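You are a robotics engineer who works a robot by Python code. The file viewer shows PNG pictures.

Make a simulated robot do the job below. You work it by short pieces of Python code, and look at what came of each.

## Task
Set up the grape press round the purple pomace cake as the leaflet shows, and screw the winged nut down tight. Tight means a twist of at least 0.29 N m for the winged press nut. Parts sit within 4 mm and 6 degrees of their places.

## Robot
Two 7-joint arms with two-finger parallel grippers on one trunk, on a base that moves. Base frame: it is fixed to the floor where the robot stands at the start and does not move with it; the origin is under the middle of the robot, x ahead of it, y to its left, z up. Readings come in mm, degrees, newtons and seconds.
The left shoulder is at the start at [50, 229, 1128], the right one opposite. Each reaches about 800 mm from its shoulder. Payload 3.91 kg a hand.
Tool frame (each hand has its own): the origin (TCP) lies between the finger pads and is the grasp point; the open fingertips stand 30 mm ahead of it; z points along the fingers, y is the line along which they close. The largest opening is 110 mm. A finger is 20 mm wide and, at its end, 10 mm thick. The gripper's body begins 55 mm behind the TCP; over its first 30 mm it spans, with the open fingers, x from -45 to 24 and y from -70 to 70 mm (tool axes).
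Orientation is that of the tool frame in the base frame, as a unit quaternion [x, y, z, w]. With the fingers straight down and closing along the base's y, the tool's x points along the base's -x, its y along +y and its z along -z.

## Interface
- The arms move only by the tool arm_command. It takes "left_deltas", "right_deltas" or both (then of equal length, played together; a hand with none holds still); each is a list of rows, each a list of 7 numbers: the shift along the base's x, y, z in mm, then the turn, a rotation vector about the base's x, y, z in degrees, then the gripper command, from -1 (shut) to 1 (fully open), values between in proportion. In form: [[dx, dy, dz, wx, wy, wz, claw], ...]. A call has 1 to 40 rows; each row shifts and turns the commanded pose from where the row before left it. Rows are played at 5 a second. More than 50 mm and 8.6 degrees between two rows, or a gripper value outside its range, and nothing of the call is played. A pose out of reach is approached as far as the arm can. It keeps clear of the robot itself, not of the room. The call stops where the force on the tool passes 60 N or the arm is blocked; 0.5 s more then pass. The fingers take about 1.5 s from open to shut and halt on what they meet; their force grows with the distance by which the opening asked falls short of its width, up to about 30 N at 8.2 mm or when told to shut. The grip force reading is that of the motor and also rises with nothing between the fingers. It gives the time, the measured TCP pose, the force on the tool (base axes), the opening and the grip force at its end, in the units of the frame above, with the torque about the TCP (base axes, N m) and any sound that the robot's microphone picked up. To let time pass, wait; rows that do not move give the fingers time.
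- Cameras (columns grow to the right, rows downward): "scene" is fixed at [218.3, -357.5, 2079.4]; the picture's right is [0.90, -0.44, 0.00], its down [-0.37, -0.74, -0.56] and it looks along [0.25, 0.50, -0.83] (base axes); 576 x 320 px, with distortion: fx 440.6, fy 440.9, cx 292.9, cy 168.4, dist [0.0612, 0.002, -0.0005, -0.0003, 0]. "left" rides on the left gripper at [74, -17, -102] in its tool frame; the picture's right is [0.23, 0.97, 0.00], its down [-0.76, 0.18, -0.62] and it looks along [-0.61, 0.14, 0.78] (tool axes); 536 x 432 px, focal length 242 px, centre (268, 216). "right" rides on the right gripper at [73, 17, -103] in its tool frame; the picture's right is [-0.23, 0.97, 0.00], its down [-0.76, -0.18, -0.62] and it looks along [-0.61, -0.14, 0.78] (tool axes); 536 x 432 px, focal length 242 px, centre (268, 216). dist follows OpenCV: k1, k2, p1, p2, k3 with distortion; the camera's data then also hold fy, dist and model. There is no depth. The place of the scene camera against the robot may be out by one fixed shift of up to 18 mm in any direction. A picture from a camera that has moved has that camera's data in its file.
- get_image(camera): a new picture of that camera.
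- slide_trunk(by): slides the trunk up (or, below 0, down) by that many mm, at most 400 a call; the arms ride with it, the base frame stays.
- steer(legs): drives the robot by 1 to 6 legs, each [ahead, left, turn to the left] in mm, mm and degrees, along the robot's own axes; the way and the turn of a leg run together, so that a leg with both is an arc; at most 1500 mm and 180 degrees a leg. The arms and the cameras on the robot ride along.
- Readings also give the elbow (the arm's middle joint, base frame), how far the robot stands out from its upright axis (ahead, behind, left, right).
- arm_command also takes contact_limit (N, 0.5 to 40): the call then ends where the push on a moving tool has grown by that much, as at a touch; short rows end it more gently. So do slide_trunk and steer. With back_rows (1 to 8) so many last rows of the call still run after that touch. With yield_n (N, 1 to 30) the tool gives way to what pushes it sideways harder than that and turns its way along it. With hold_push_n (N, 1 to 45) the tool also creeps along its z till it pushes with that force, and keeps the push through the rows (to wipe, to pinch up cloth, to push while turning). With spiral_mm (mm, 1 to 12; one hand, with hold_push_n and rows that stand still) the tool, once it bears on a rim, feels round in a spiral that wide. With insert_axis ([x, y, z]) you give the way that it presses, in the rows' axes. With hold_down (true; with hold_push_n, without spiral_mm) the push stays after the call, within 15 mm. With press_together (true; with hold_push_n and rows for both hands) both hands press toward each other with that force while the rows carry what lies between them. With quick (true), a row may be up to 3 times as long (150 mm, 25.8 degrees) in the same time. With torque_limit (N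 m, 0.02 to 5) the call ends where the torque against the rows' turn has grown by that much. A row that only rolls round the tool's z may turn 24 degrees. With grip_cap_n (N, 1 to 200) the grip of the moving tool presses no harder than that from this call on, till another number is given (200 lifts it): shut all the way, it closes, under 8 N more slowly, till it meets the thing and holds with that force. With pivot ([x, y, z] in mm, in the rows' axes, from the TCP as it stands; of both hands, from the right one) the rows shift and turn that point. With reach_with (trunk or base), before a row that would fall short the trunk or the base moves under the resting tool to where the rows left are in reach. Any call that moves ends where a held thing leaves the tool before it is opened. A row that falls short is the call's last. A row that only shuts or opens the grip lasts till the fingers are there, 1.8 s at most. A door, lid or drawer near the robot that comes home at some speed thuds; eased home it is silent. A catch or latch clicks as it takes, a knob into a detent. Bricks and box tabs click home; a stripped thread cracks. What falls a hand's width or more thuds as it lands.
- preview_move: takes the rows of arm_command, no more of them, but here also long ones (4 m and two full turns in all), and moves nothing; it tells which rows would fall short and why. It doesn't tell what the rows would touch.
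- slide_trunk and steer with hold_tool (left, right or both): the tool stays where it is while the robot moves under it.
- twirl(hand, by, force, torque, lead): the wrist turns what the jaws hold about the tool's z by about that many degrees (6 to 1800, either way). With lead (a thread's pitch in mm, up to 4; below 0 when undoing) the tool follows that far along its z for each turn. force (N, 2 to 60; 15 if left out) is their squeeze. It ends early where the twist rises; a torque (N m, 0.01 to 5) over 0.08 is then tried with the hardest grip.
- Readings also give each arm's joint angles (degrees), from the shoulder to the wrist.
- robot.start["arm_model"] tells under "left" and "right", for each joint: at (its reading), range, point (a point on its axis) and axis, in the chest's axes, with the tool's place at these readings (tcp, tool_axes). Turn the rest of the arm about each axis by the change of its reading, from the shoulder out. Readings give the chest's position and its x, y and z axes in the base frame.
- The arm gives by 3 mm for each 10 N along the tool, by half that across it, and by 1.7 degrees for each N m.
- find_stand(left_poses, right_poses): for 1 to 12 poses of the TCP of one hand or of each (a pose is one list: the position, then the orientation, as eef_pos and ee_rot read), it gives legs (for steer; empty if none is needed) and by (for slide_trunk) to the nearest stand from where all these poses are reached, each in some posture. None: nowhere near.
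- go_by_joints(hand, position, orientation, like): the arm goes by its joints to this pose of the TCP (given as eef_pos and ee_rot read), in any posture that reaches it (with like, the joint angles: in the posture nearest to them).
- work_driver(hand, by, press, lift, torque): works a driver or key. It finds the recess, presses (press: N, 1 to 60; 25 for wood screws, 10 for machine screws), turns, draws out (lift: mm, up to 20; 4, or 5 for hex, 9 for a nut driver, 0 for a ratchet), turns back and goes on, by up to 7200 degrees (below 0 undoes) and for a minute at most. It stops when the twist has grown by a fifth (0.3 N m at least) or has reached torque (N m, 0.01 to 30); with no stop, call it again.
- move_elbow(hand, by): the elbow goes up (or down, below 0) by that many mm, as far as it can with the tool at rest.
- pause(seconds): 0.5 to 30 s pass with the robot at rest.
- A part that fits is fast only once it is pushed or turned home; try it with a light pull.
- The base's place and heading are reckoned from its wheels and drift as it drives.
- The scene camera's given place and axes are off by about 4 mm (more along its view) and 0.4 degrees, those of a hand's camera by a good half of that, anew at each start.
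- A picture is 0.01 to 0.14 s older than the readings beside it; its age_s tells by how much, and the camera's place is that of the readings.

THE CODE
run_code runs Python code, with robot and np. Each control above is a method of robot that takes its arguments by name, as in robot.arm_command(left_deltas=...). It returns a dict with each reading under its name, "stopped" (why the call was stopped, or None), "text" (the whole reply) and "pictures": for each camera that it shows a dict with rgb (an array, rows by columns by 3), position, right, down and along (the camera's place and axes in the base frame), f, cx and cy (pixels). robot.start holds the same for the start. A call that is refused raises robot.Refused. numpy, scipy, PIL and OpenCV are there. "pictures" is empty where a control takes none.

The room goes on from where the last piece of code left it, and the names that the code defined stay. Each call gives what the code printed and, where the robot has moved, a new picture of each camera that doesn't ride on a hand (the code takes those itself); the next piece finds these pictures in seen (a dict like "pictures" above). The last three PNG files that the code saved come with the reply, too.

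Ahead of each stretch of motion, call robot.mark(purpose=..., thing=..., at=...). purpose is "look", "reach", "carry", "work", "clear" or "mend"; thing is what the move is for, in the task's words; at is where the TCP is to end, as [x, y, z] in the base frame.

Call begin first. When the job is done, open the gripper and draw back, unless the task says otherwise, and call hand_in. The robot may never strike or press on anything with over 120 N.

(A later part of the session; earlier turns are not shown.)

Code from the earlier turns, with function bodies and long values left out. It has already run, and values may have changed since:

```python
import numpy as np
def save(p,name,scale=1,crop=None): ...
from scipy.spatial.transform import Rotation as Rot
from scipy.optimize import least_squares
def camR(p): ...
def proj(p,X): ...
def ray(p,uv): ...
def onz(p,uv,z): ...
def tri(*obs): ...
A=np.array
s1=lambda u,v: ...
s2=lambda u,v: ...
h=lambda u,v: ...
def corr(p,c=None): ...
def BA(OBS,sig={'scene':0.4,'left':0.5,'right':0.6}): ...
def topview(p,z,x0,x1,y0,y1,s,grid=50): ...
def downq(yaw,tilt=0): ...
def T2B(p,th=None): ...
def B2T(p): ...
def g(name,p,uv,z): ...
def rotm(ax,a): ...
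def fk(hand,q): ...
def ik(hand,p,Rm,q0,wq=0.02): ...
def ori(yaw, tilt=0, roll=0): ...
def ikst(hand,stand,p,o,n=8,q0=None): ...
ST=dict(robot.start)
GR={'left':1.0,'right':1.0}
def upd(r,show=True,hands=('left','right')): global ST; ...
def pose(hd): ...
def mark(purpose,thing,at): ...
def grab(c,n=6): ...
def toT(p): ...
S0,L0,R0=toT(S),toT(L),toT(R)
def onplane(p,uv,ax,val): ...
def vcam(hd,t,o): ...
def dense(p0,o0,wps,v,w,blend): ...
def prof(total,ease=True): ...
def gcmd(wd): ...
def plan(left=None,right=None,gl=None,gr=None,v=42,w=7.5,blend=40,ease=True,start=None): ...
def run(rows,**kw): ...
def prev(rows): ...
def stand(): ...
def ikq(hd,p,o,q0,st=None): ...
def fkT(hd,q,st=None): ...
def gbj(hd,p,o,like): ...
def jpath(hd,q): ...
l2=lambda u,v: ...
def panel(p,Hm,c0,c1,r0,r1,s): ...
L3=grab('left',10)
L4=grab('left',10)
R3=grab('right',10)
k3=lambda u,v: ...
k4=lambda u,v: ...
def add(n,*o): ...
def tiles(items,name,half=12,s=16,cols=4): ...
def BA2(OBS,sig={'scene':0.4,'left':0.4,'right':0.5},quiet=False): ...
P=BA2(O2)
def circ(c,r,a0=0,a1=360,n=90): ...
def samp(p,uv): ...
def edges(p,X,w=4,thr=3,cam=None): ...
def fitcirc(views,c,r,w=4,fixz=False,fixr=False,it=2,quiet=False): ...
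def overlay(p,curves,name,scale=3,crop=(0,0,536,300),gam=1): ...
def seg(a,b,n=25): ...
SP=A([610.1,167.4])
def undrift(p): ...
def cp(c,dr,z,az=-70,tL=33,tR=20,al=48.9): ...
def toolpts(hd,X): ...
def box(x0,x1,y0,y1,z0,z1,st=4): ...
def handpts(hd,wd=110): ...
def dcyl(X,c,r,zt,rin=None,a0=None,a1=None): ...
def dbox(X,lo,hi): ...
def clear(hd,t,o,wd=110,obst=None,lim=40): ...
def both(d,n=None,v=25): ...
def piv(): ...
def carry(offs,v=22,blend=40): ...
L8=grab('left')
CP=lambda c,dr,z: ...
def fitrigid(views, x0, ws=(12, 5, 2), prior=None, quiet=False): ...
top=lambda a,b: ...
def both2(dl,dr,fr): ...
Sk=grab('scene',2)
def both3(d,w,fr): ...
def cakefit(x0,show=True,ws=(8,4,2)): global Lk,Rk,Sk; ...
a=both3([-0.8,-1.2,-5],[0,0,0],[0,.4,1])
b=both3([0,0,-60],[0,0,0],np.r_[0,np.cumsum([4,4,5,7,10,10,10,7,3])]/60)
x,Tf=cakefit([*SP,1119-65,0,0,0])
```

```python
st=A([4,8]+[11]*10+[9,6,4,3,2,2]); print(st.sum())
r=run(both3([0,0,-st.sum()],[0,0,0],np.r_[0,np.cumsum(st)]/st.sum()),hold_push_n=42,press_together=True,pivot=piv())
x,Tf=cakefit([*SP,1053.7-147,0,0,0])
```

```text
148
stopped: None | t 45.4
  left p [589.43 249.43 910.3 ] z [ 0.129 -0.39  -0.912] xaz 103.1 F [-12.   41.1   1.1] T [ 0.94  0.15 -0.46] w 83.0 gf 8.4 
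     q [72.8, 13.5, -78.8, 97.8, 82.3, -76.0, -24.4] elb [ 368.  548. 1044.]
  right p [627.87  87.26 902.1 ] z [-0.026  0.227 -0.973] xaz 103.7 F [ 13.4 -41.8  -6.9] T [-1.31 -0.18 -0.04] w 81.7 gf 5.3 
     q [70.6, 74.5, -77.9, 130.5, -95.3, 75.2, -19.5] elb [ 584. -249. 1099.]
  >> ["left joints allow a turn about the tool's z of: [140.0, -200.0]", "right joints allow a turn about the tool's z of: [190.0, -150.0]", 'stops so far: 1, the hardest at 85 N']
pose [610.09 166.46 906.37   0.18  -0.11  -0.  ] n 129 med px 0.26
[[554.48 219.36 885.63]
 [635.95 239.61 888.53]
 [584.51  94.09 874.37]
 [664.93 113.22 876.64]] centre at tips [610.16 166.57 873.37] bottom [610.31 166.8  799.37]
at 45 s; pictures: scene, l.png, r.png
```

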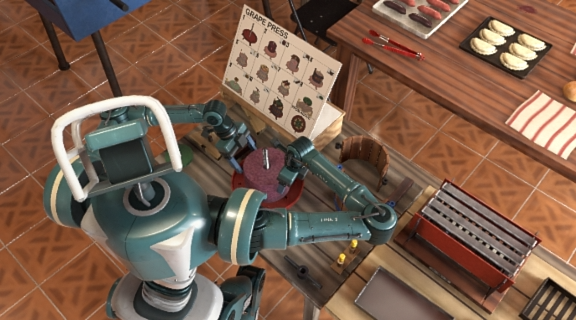

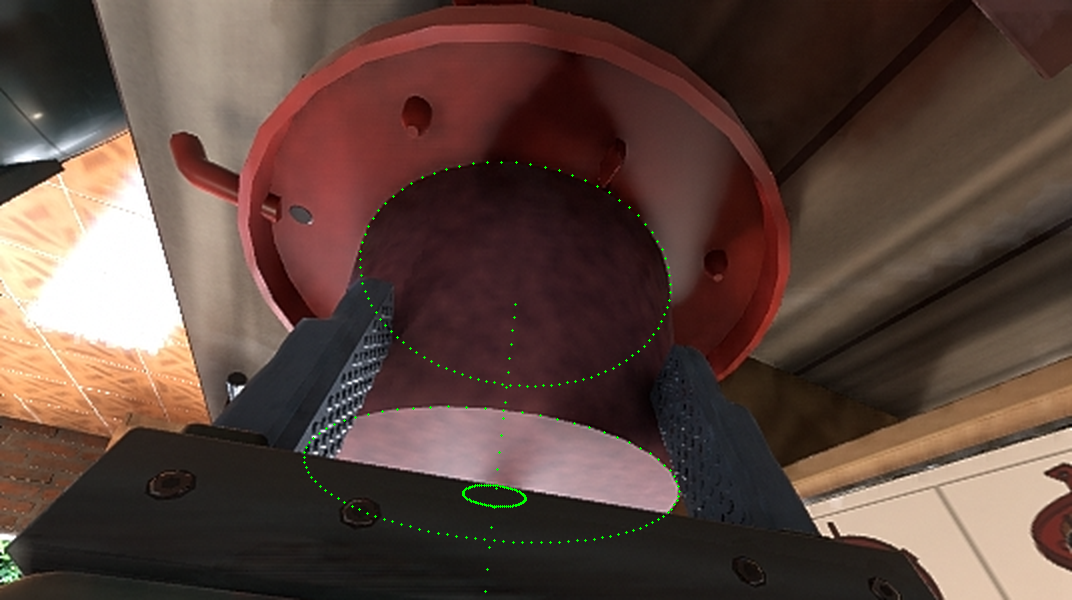

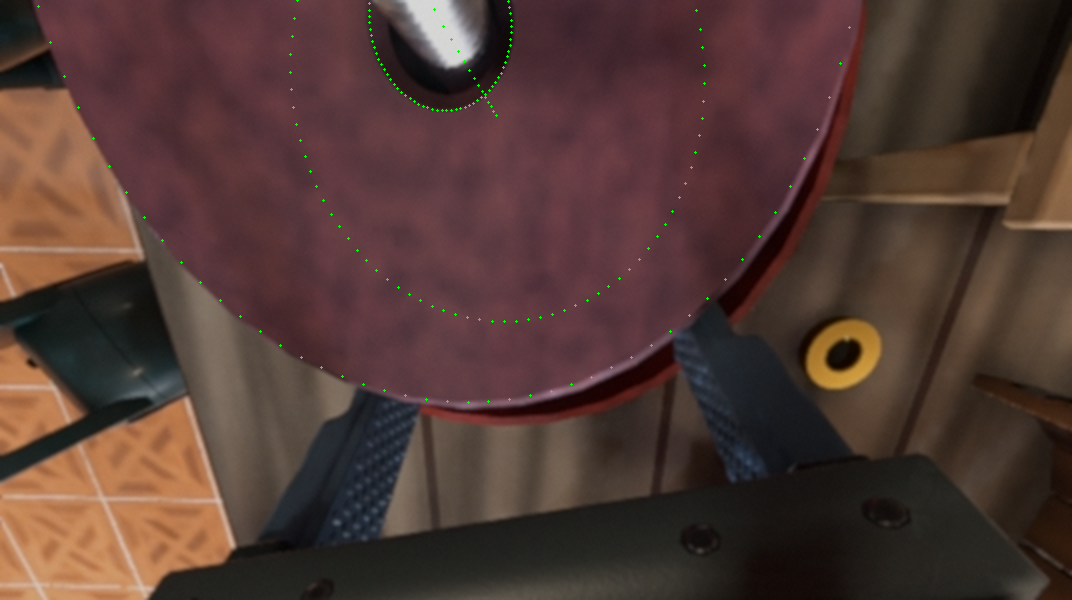

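```python
(pl,ol),(pr,orr)=pose('left'),pose('right'); e=A([np.cos(np.radians(-76)),np.sin(np.radians(-76)),0])
mark('clear','purple pomace cake',pr+e*22+[0,0,10])
run(plan(left=[(pl-e*14+[0,0,-1],ol,4),(pl-e*26+[0,0,12],ol)],right=[(pr+e*14+[0,0,-1],orr,4),(pr+e*26+[0,0,12],orr)],v=10))
obsL=([550,368,1030],ori(-70,35)); preD=([938,-34,965],ori(-91,0))
rows=plan(left=[([570,310,985],ori(-74,30)),obsL],right=[([680,20,985],ori(100,10,180)),([850,-30,985],ori(-90,0)),preD],gl=110,gr=40,v=36,blend=60); prev(rows)
mark('reach','cage half with dark hoops',preD[0])
run(rows)
R10=grab('right');L10=grab('left');save(R10,'r.png',3,(0,0,536,300));save(L10,'l.png',3,(0,0,536,300))
```

```text
stopped: None | t 46.9
  left p [583.71 257.27 923.8 ] z [ 0.141 -0.444 -0.885] xaz 103.0 F [-0.3  1.3  0.7] T [-0.02 -0.02  0.01] w 80.1 gf 0.1 
     q [72.3, 16.6, -76.5, 100.3, 84.5, -75.0, -25.4] elb [ 354.  558. 1042.]
  right p [627.98  77.43 916.2 ] z [-0.039  0.295 -0.955] xaz 104.8 F [ 0.   0.3 -0.5] T [0.04 0.02 0.01] w 79.9 gf 0.1 
     q [70.6, 79.4, -75.8, 131.4, -90.6, 72.1, -24.9] elb [ 566. -272. 1109.]
  >> ["left joints allow a turn about the tool's z of: [140.0, -200.0]", "right joints allow a turn about the tool's z of: [190.0, -140.0]", 'stops so far: 1, the hardest at 85 N']
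12 rows; every row is in reach
stopped: None | t 49.7
  left p [ 549.61  366.9  1030.  ] z [ 0.198 -0.533 -0.823] xaz 110.1 F [-1.  -0.3 -0.4] T [-0.04 -0.01 -0.03] w 110.0 gf 0.0 
     q [75.7, 35.4, -61.5, 107.2, 101.4, -82.0, -28.7] elb [ 282.  629. 1074.]
  right p [939.01 -33.37 966.2 ] z [ 0.  0. -1.] xaz 89.1 F [ 0.1 -0.   0.5] T [0. 0. 0.] w 40.2 gf 0.1 
     q [87.3, 48.3, -75.4, 42.6, -100.6, 97.3, -67.0] elb [ 654. -129. 1122.]
  >> ["left joints allow a turn about the tool's z of: [140.0, -240.0]", "right joints allow a turn about the tool's z of: [240.0, -100.0]", 'stops so far: 1, the hardest at 85 N']
at 50 s; pictures: scene, r.png, l.png
```

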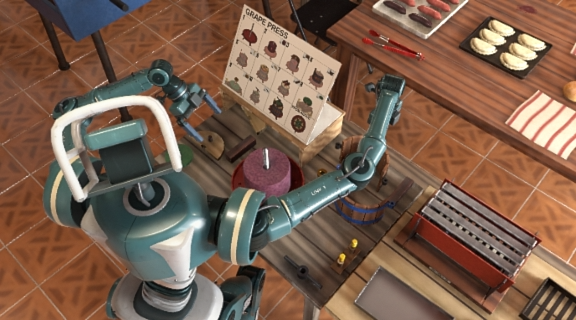

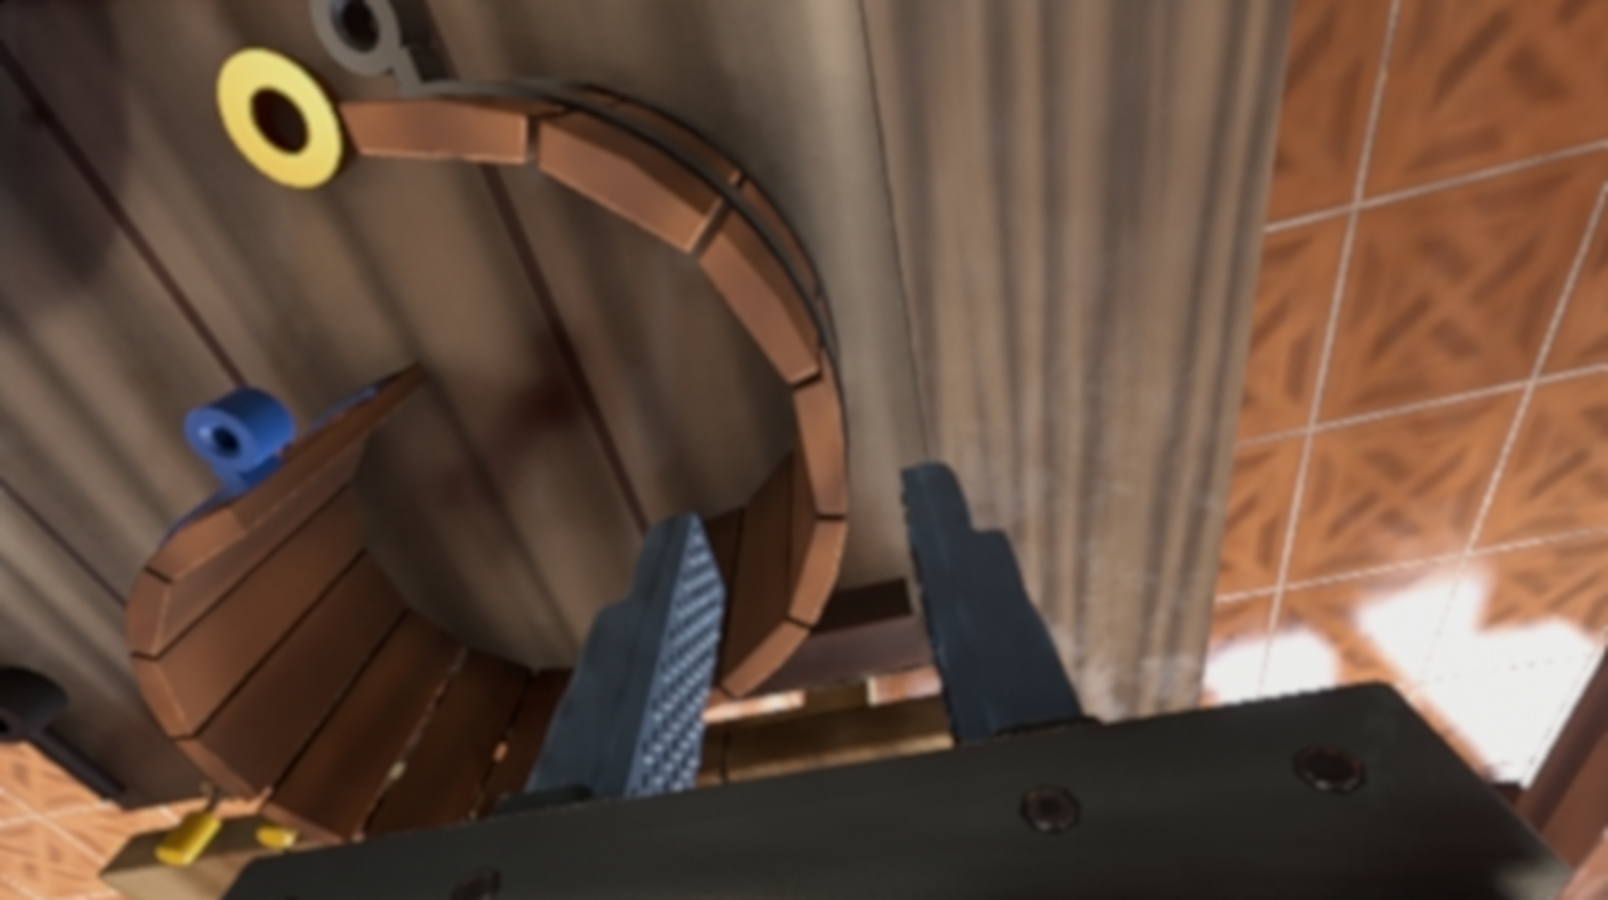

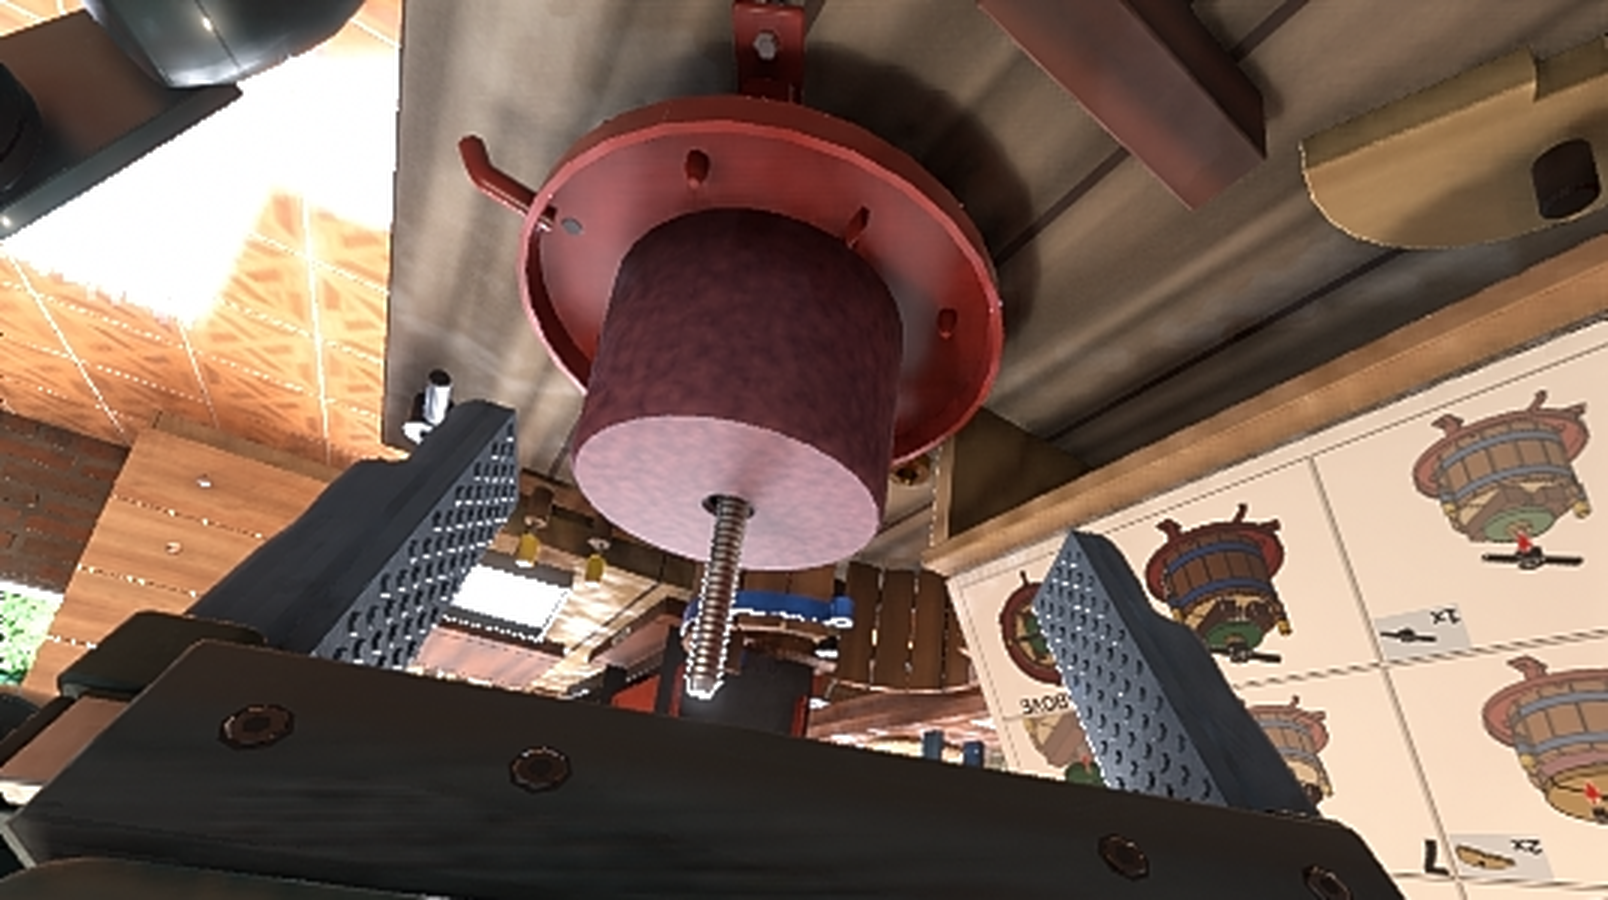

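```python
def pol(r,a,z): return A([r*np.cos(np.radians(a)),r*np.sin(np.radians(a)),z])
def darkpts(x):
    cu,cv,yw,zt,ri,ro,half,re,ze,H=x; J=lambda k:half-k*2*half/7
    o=[(R10,k3(*uv),pol(ri,J(k+1),0)) for k,uv in enumerate([(531,165),(695,256),(792,386),(816,518),(789,619),(719,687)])]
    o+=[(R10,k3(*uv),pol(ro,J(k+1),0)) for k,uv in enumerate([(535,117),(724,202),(822,372),(844,519),(811,627),(738,698)])]
    o+=[(R10,k3(352,153),pol(ri,half-.4,0)),(R10,k3(355,18),pol(re,90,ze)),(L4,k3(1491,567),pol(re,90,ze)),(L3,k3(772,553),pol(re,90,ze)),(R3,k3(1489,618),pol(re,-90,ze)),(L3,k3(528,571),pol(re,-90,ze)),
        (L4,k3(1453,679),pol(ri,half-.4,0)),(L4,k3(1409,706),pol(ri,J(1),0)),(L4,k3(1345,730),pol(ri,J(2),0)),(L4,k3(1374,427),pol(ri,half-.4,-H))]
    Rz=Rot.from_euler('z',yw,degrees=True)
    return np.concatenate([proj(corr(p),Rz.apply(X)+[cu,cv,zt])-uv for p,uv,X in o])
s=least_squares(darkpts,[854,-33,-1,887,82,90,89,104,-28,128],loss='soft_l1');print(s.x,s.fun.round(1))
print(proj(corr(R10),P['blueEyeL'])*3,proj(corr(R10),P['washer'])*3)
print('washer',tri((corr(R10),k3(279,120)),(corr(L4),k3(1359,335)),(corr(L8),k3(1478,408)),(corr(R3),k3(1346,85))))
DK=s.x.copy()
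fitcirc([(L10,0,360)],[*SP,906.4],74,fixr=True)
```

```text
[859.34 -32.34  -2.61 892.83  81.53  89.87  87.36 104.37 -35.58 136.28] [ 0.2 -0.1 -1.   0.7 -0.8  1.2  0.2 -0.2 -0.4  0.1  0.7  0.2 -0.4 -0.5 -2.9  7.7 -0.2  1.1  1.1 -0.3  0.5  0.6  0.1  1.4  1.4 -1.   0.5 -0.4 -0.1 -0.3  1.5
 -0.2  2.7 -0.1  0.6 -0.2 -0.1 -7.5 13.3 -6.6 21.3 -5.2 -0.6  0.2]
[222.99 444.37] [275.91 123.35]
washer (array([784.11,  68.78, 770.21]), [array([-0.5,  0.1]), array([-0.5, -0.2]), array([-0.6, -0.6]), array([ 1.5, -0.5])])
circle [608.81 166.28 906.25  74.  ] n 72 med 0.19
at 50 s; pictures: none, as the robot has not moved
```

```python
def cage_model(ri=81.5,ro=89.9,half=88.5,re=104.4,ze=-32,H=130):
    J=[half-k*2*half/7 for k in range(8)]; m={}
    m['ti']=[seg(pol(ri,J[k],0),pol(ri,J[k+1],0),10) for k in range(7)]
    m['to']=[circ([0,0,0],ro,-half,half,60)]
    m['bi']=[x-[0,0,H] for x in m['ti']]; m['bo']=[m['to'][0]-[0,0,H]]
    m['j']=[seg(pol(ri,a,0),pol(ro,a,0),5) for a in J]
    m['v']=[seg(pol(r,a,0),pol(r,a,-H),25) for a in(J[0],J[-1]) for r in(ri,ro)]
    m['eye']=[circ(pol(re,a,ze),10,n=20) for a in(90,-90)]
    return m
def place(m,c,yaw=0,rv=None,keys=None):
    Rz=Rot.from_euler('z',yaw,degrees=True) if rv is None else rv
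    return [Rz.apply(X)+c for k in (keys or m) for X in m[k]]
cur=place(cage_model(ze=-33.5,H=131),[859,-32.3,891],-2.4)
overlay(L4,cur,'l.png',7,(380,120,536,260),0.7);overlay(R10,cur,'r.png',4,(0,0,340,260),0.8);overlay(S0,cur,'s.png',14,(320,125,410,200))
```

```text
at 50 s; pictures: l.png, r.png, s.png
```

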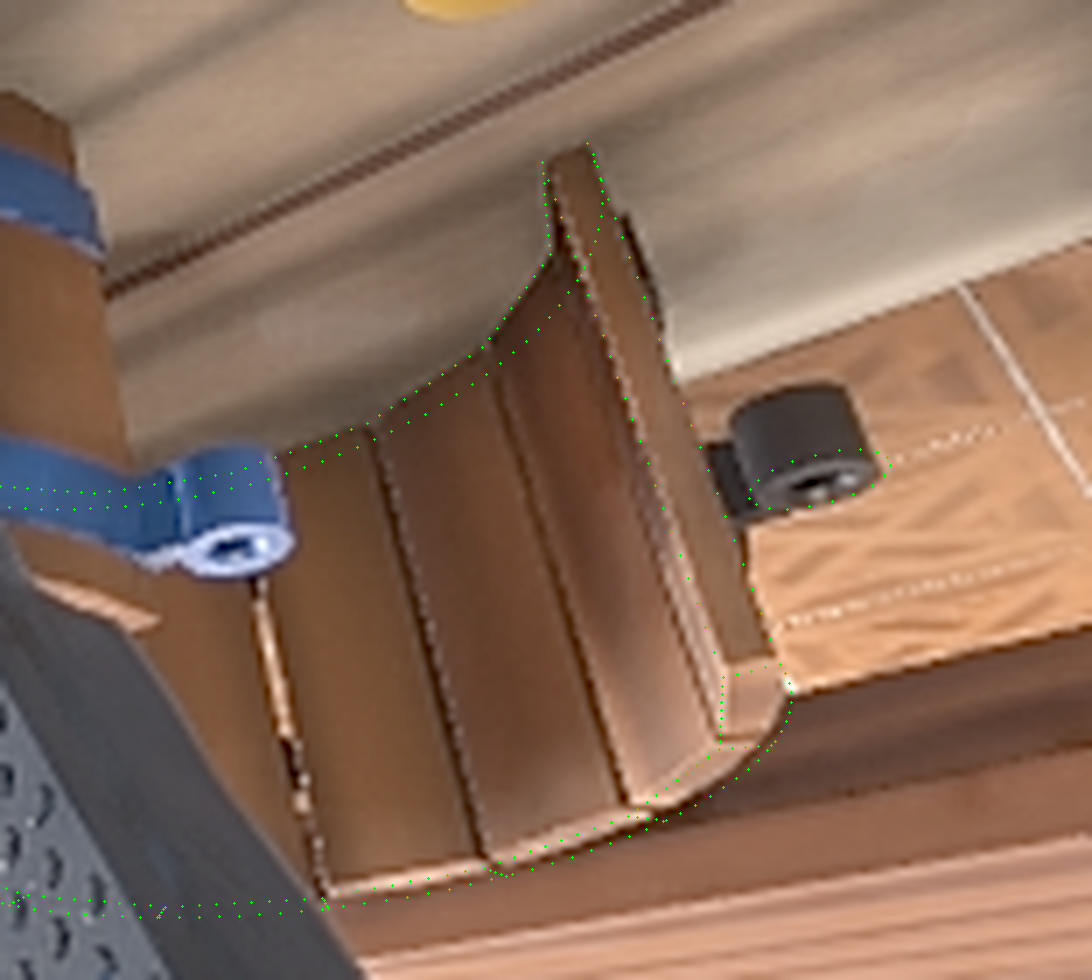

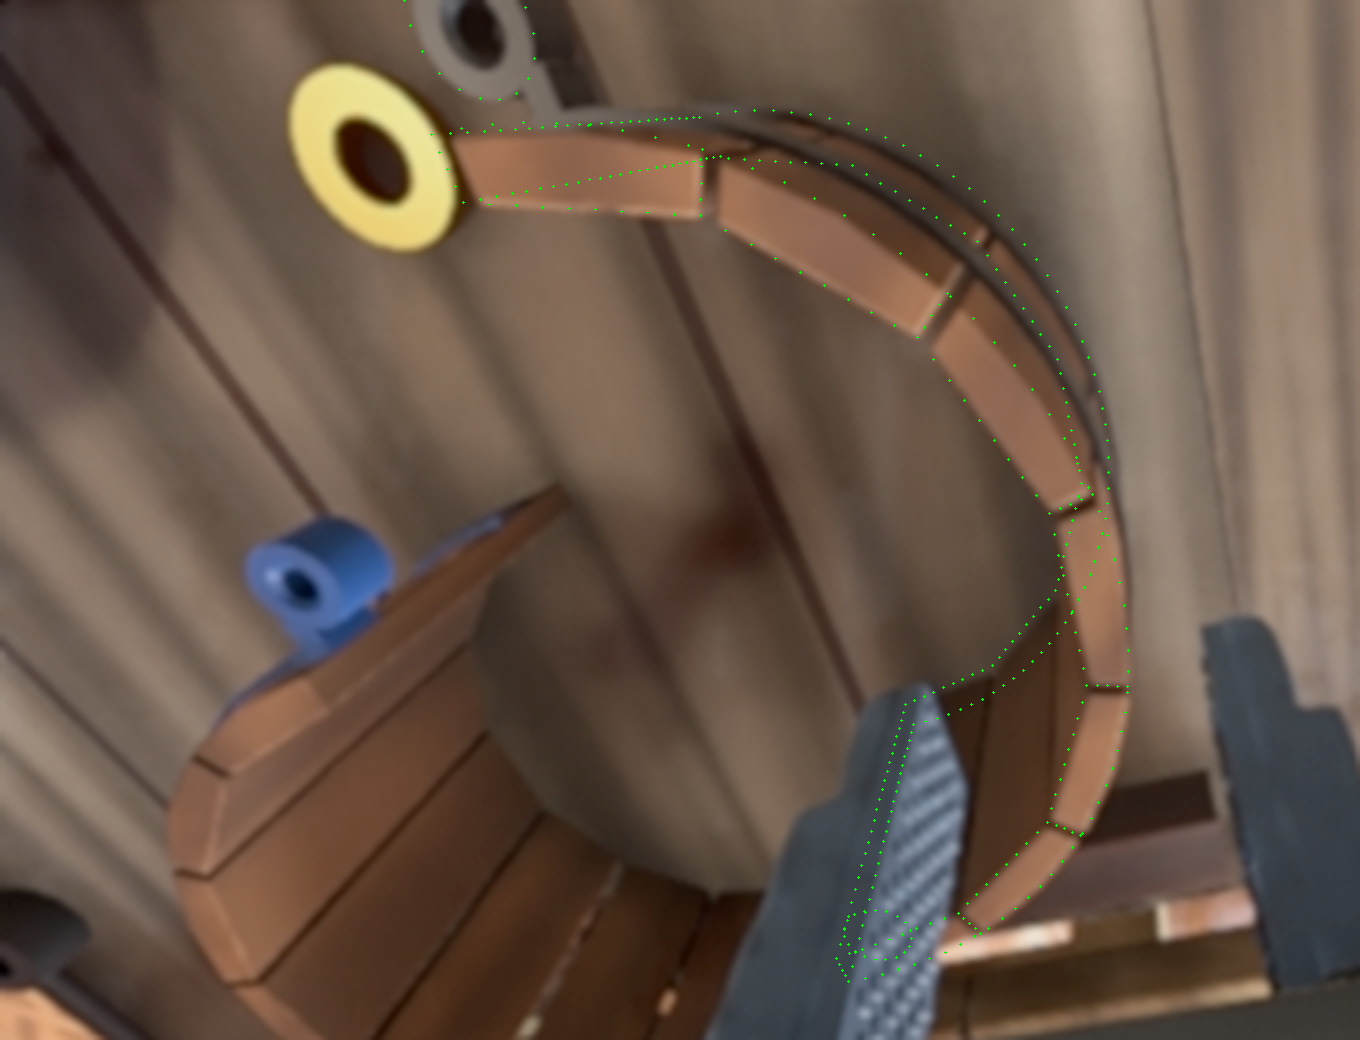

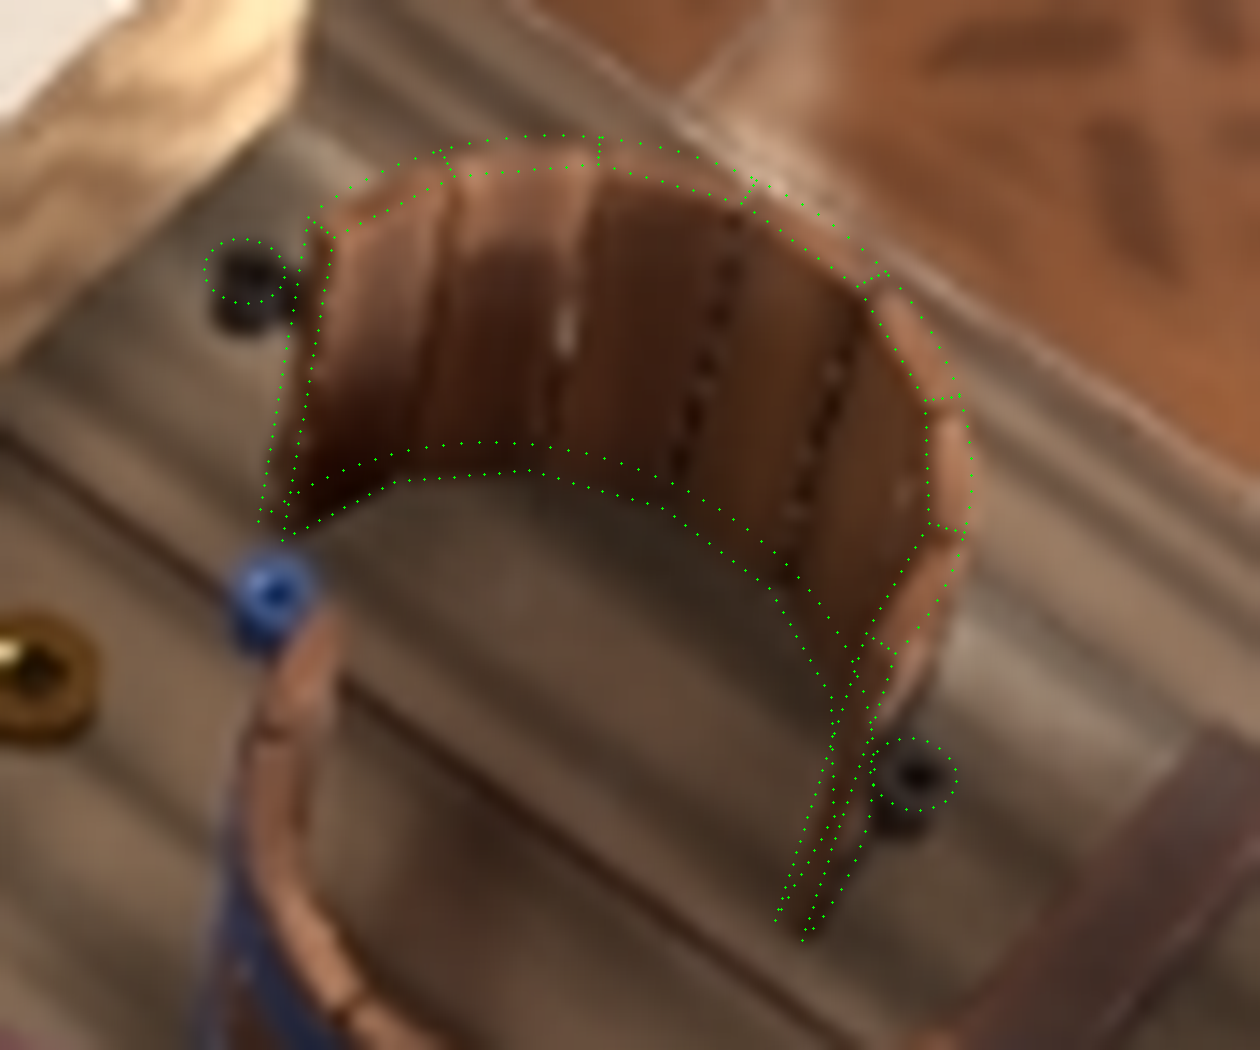

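```python
z7=lambda u,v:A([380+u/7,120+v/7])
def darkpts(x):
    cu,cv,yw,zt,ri,ro,half,re,ze,H=x; J=lambda k:half-k*2*half/7
    o=[(R10,k3(*uv),pol(ri,J(k+1),0)) for k,uv in enumerate([(531,165),(695,256),(792,386),(816,518),(789,619),(719,687)])]
    o+=[(R10,k3(*uv),pol(ro,J(k+1),0)) for k,uv in enumerate([(535,117),(716,223),(822,372),(844,519),(811,627),(738,698)])]
    o+=[(R10,k3(352,153),pol(ri,half-.4,0)),(R10,k3(358,20),pol(re,90,ze)),(L4,z7(817,484),pol(re,90,ze)),(L3,k3(772,553),pol(re,90,ze)),(R3,k3(1489,618),pol(re,-90,ze)),(L3,k3(528,571),pol(re,-90,ze))]
    o+=[(L4,z7(*uv),pol(ri,J(k),0)) for k,uv in enumerate([(724,666),(724,740),(626,803),(486,858),(328,892)])]
    o+=[(L4,z7(*uv),pol(ri,J(k),-H)) for k,uv in enumerate([(546,160),(553,255),(484,345),(368,427)])]
    Rz=Rot.from_euler('z',yw,degrees=True)
    return np.concatenate([proj(corr(p),Rz.apply(X)+[cu,cv,zt])-uv for p,uv,X in o])
s=least_squares(darkpts,DK,loss='soft_l1');print(s.x,abs(s.fun).max()); DK=s.x.copy()
rm=(DK[4]*np.cos(np.radians(DK[6]/7))+DK[5])/2; print(rm)
gD=(A([DK[0],DK[1],DK[3]])+pol(rm,DK[2],30-18),ori(-90+DK[2],0)); print(gD[0])
mark('reach','cage half with dark hoops',gD[0])
run(plan(right=[(gD[0]+[0,0,35],gD[1],12),gD],gr=34,v=16))
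R11=grab('right');CM=cage_model(DK[4],DK[5],DK[6],DK[7],DK[8],DK[9])
overlay(R11,place(CM,[DK[0],DK[1],DK[3]],DK[2]),'r.png',3)
```

```text
[858.69 -33.16  -2.87 889.03  82.53  90.36  88.67 104.65 -31.98 129.42] 1.895849805902003
85.44234492826789
[944.02 -37.43 901.03]
stopped: None | t 51.3
  right p [943.41 -37.47 901.2 ] z [-0.002 -0.001 -1.   ] xaz 87.1 F [ 0.3  1.3 -0.5] T [ 0.05  0.   -0.01] w 34.1 gf 0.1 
     q [80.5, 46.9, -75.6, 38.8, -99.9, 89.8, -67.1] elb [ 659. -121. 1095.]
  >> ["right joints allow a turn about the tool's z of: [240.0, -100.0]", 'stops so far: 1, the hardest at 85 N']
at 51 s; pictures: scene, r.png
```

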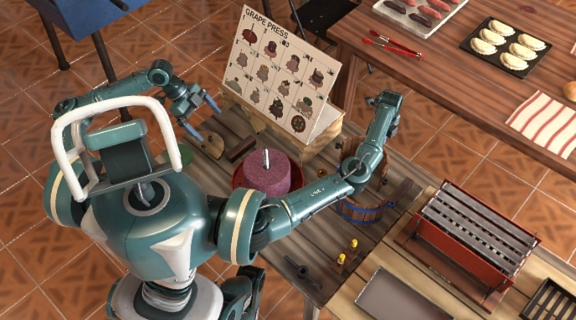

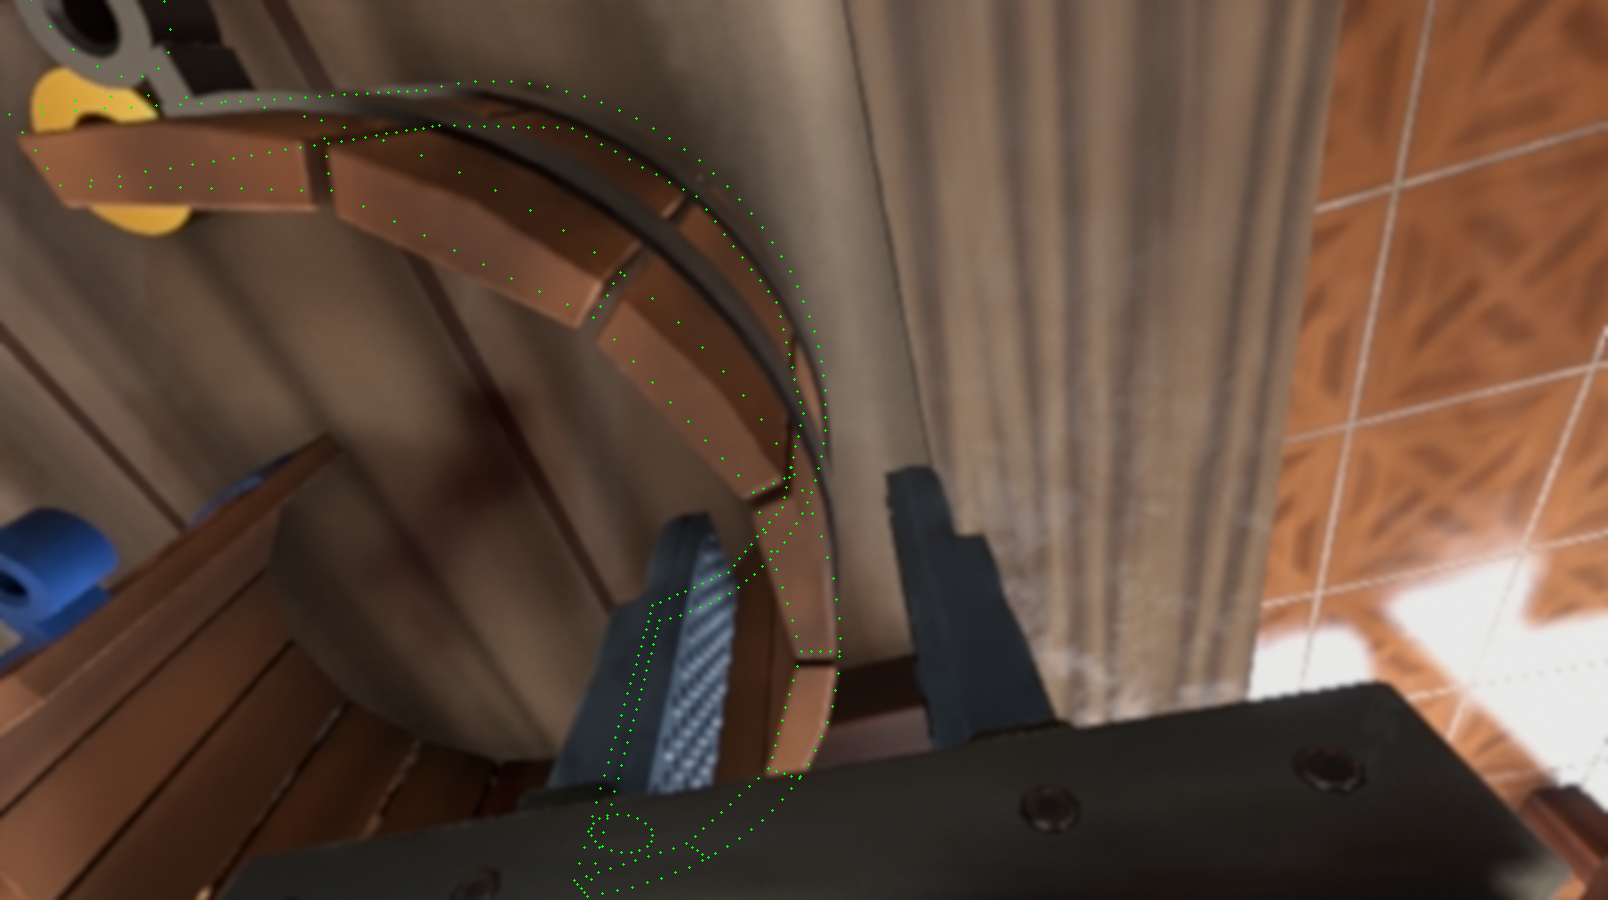

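```python
def still(hd,n,wd=None): return {hd+'_deltas':[[0,0,0,0,0,0,GR[hd] if wd is None else gcmd(wd)] for _ in range(n)]}
def cat(*rs): return {k:sum([r[k] for r in rs],[]) for k in rs[0]}
run(still('right',1,0))
R12=grab('right',3)
mark('carry','cage half with dark hoops',[695.5,167,941])
p,o=pose('right'); run(plan(right=[(p+[0,0,22],o)],v=10))
R13=grab('right',3);S13=grab('scene',6)
cur=place(CM,[DK[0],DK[1]-1.5,DK[3]+22],DK[2])
overlay(R12,place(CM,[DK[0],DK[1]-1.5,DK[3]],DK[2]),'r0.png',2.5);overlay(R13,cur,'r.png',2.5);overlay(S13,cur,'s.png',10,(310,100,420,200))
```

```text
stopped: None | t 52.1
  right p [943.64 -37.45 901.7 ] z [-0.002 -0.001 -1.   ] xaz 87.1 F [-1.7 -0.2  1.8] T [ 0.01  0.05 -0.03] w 9.7 gf 29.4 
     q [80.6, 47.0, -75.6, 39.0, -99.9, 89.9, -67.1] elb [ 658. -120. 1098.]
  >> ["right joints allow a turn about the tool's z of: [240.0, -100.0]", 'stops so far: 1, the hardest at 85 N']
stopped: None | t 53.5
  right p [944.75 -38.43 924.4 ] z [ 0.003 -0.005 -1.   ] xaz 87.1 F [-0.2 -0.2 -4. ] T [-0.01 -0.13  0.02] w 9.6 gf 30.0 
     q [82.8, 47.8, -75.5, 40.4, -100.3, 92.0, -66.4] elb [ 658. -125. 1103.]
  >> ["right joints allow a turn about the tool's z of: [240.0, -100.0]", 'stops so far: 1, the hardest at 85 N']
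at 53 s; pictures: scene, r0.png, r.png, s.png
```

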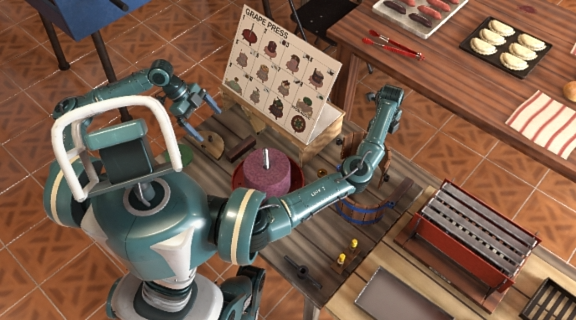

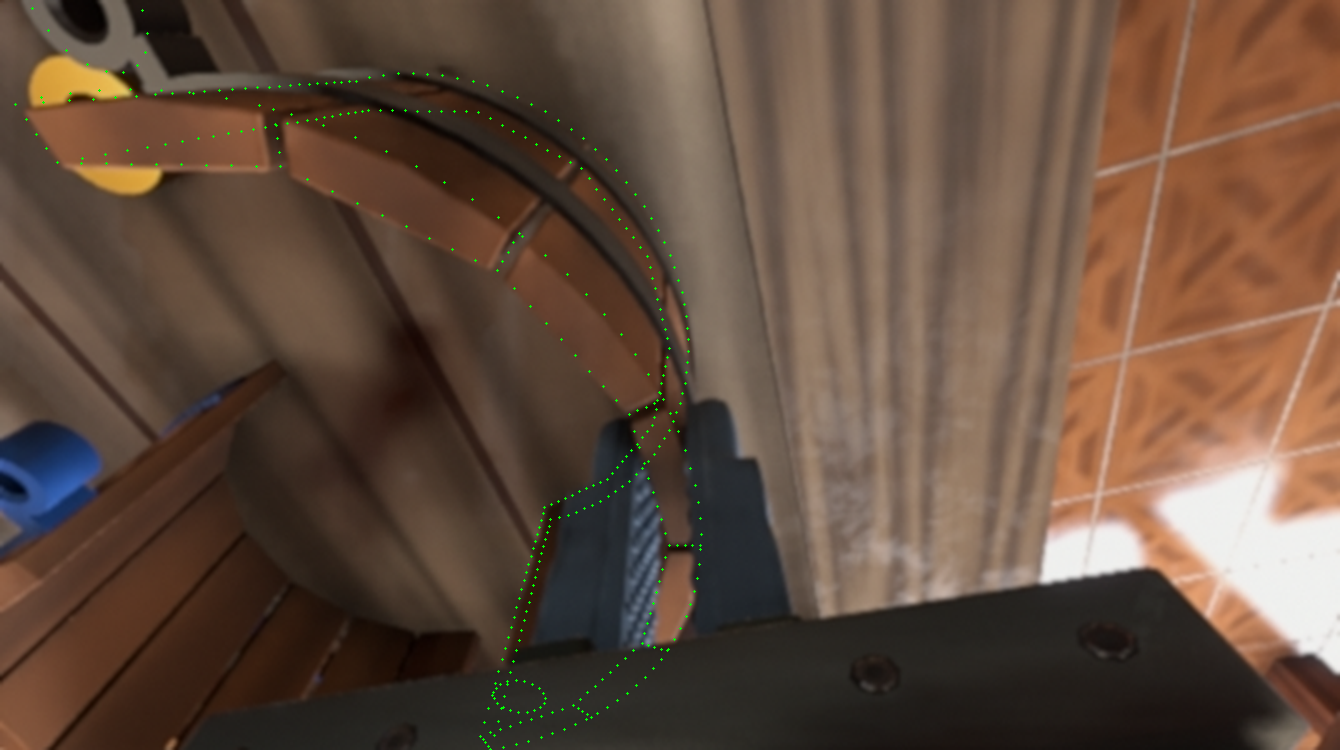

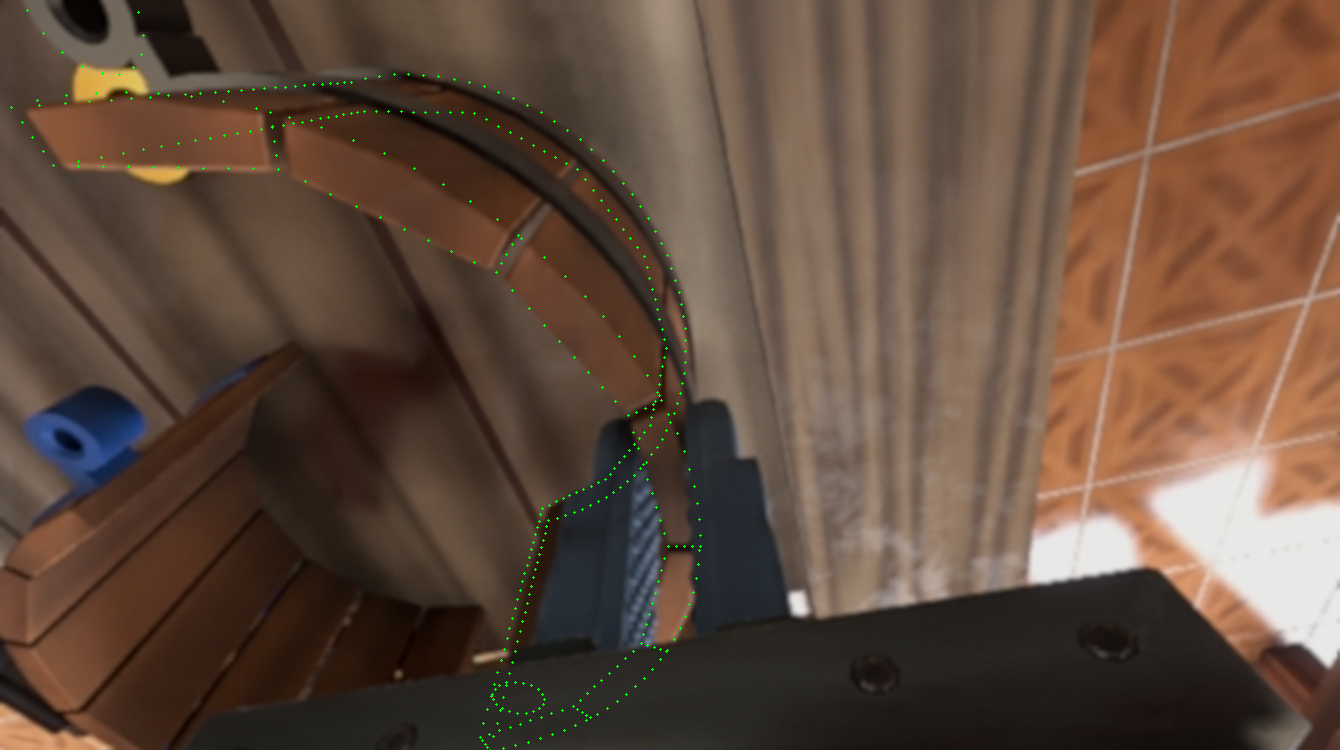

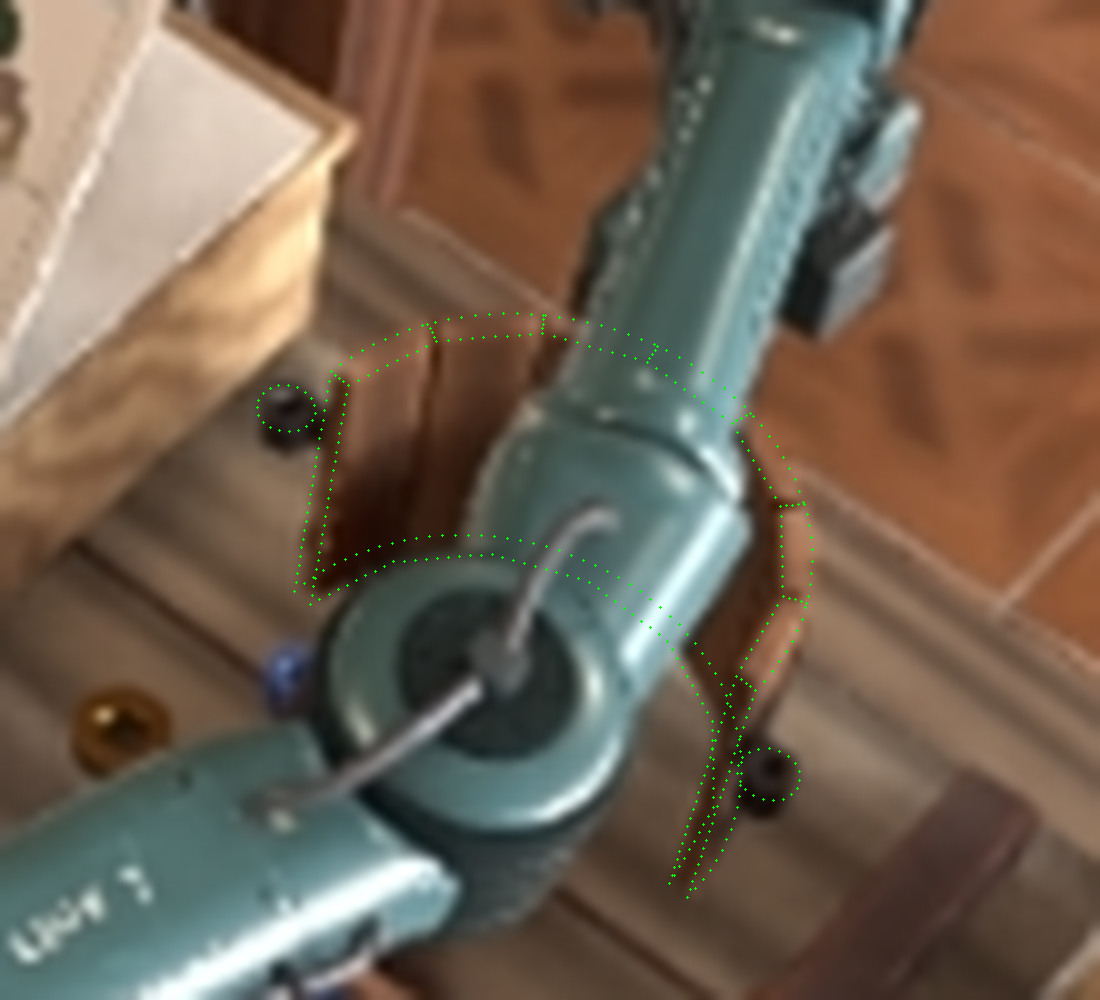

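```python
SP=A([609.9,167.2])
p,o=pose('right'); oD=ori(-90,0)
tD=A([SP[0]+85.3,SP[1]+1.6,799.4+129.4+12.6])
rows=plan(right=[([935,-40,1070],o,60),([765,-15,1072],oD,70),([740,110,1068],oD,50),(tD+[2,0,118],oD)],v=30); prev(rows)
run(rows)
L14=grab('left');R14=grab('right',3);S14=grab('scene')
def inhand(hd,loc,yaw0):
    t,o=pose(hd); rv=o*ori(yaw0,0).inv(); return t+rv.apply(loc),rv
c,rv=inhand('right',[-85.3,-1.6,-12.6],-90);print(c,np.degrees(rv.as_rotvec()))
cur=place(CM,c,rv=rv)+[circ([*SP,906.4],74),seg([*SP,906],[*SP,1003])]
overlay(L14,cur,'l.png',4,(130,20,420,270));overlay(R14,cur,'r.png',2.5);overlay(S14,cur,'s.png',9,(215,95,335,205))
```

```text
18 rows; every row is in reach
stopped: None | t 57.4
  right p [ 695.45  168.22 1058.7 ] z [-0.003  0.001 -1.   ] xaz 89.9 F [ 0.3 -0.  -4.2] T [ 0.01 -0.16 -0.02] w 9.6 gf 30.0 
     q [101.2, 46.6, -82.7, 101.6, -78.9, 103.4, -4.3] elb [ 656. -120. 1176.]
  >> ["right joints allow a turn about the tool's z of: [180.0, -160.0]", 'stops so far: 1, the hardest at 85 N']
[ 610.11  166.71 1046.34] [ 0.03  0.16 -0.06]
at 57 s; pictures: scene, l.png, r.png, s.png
```

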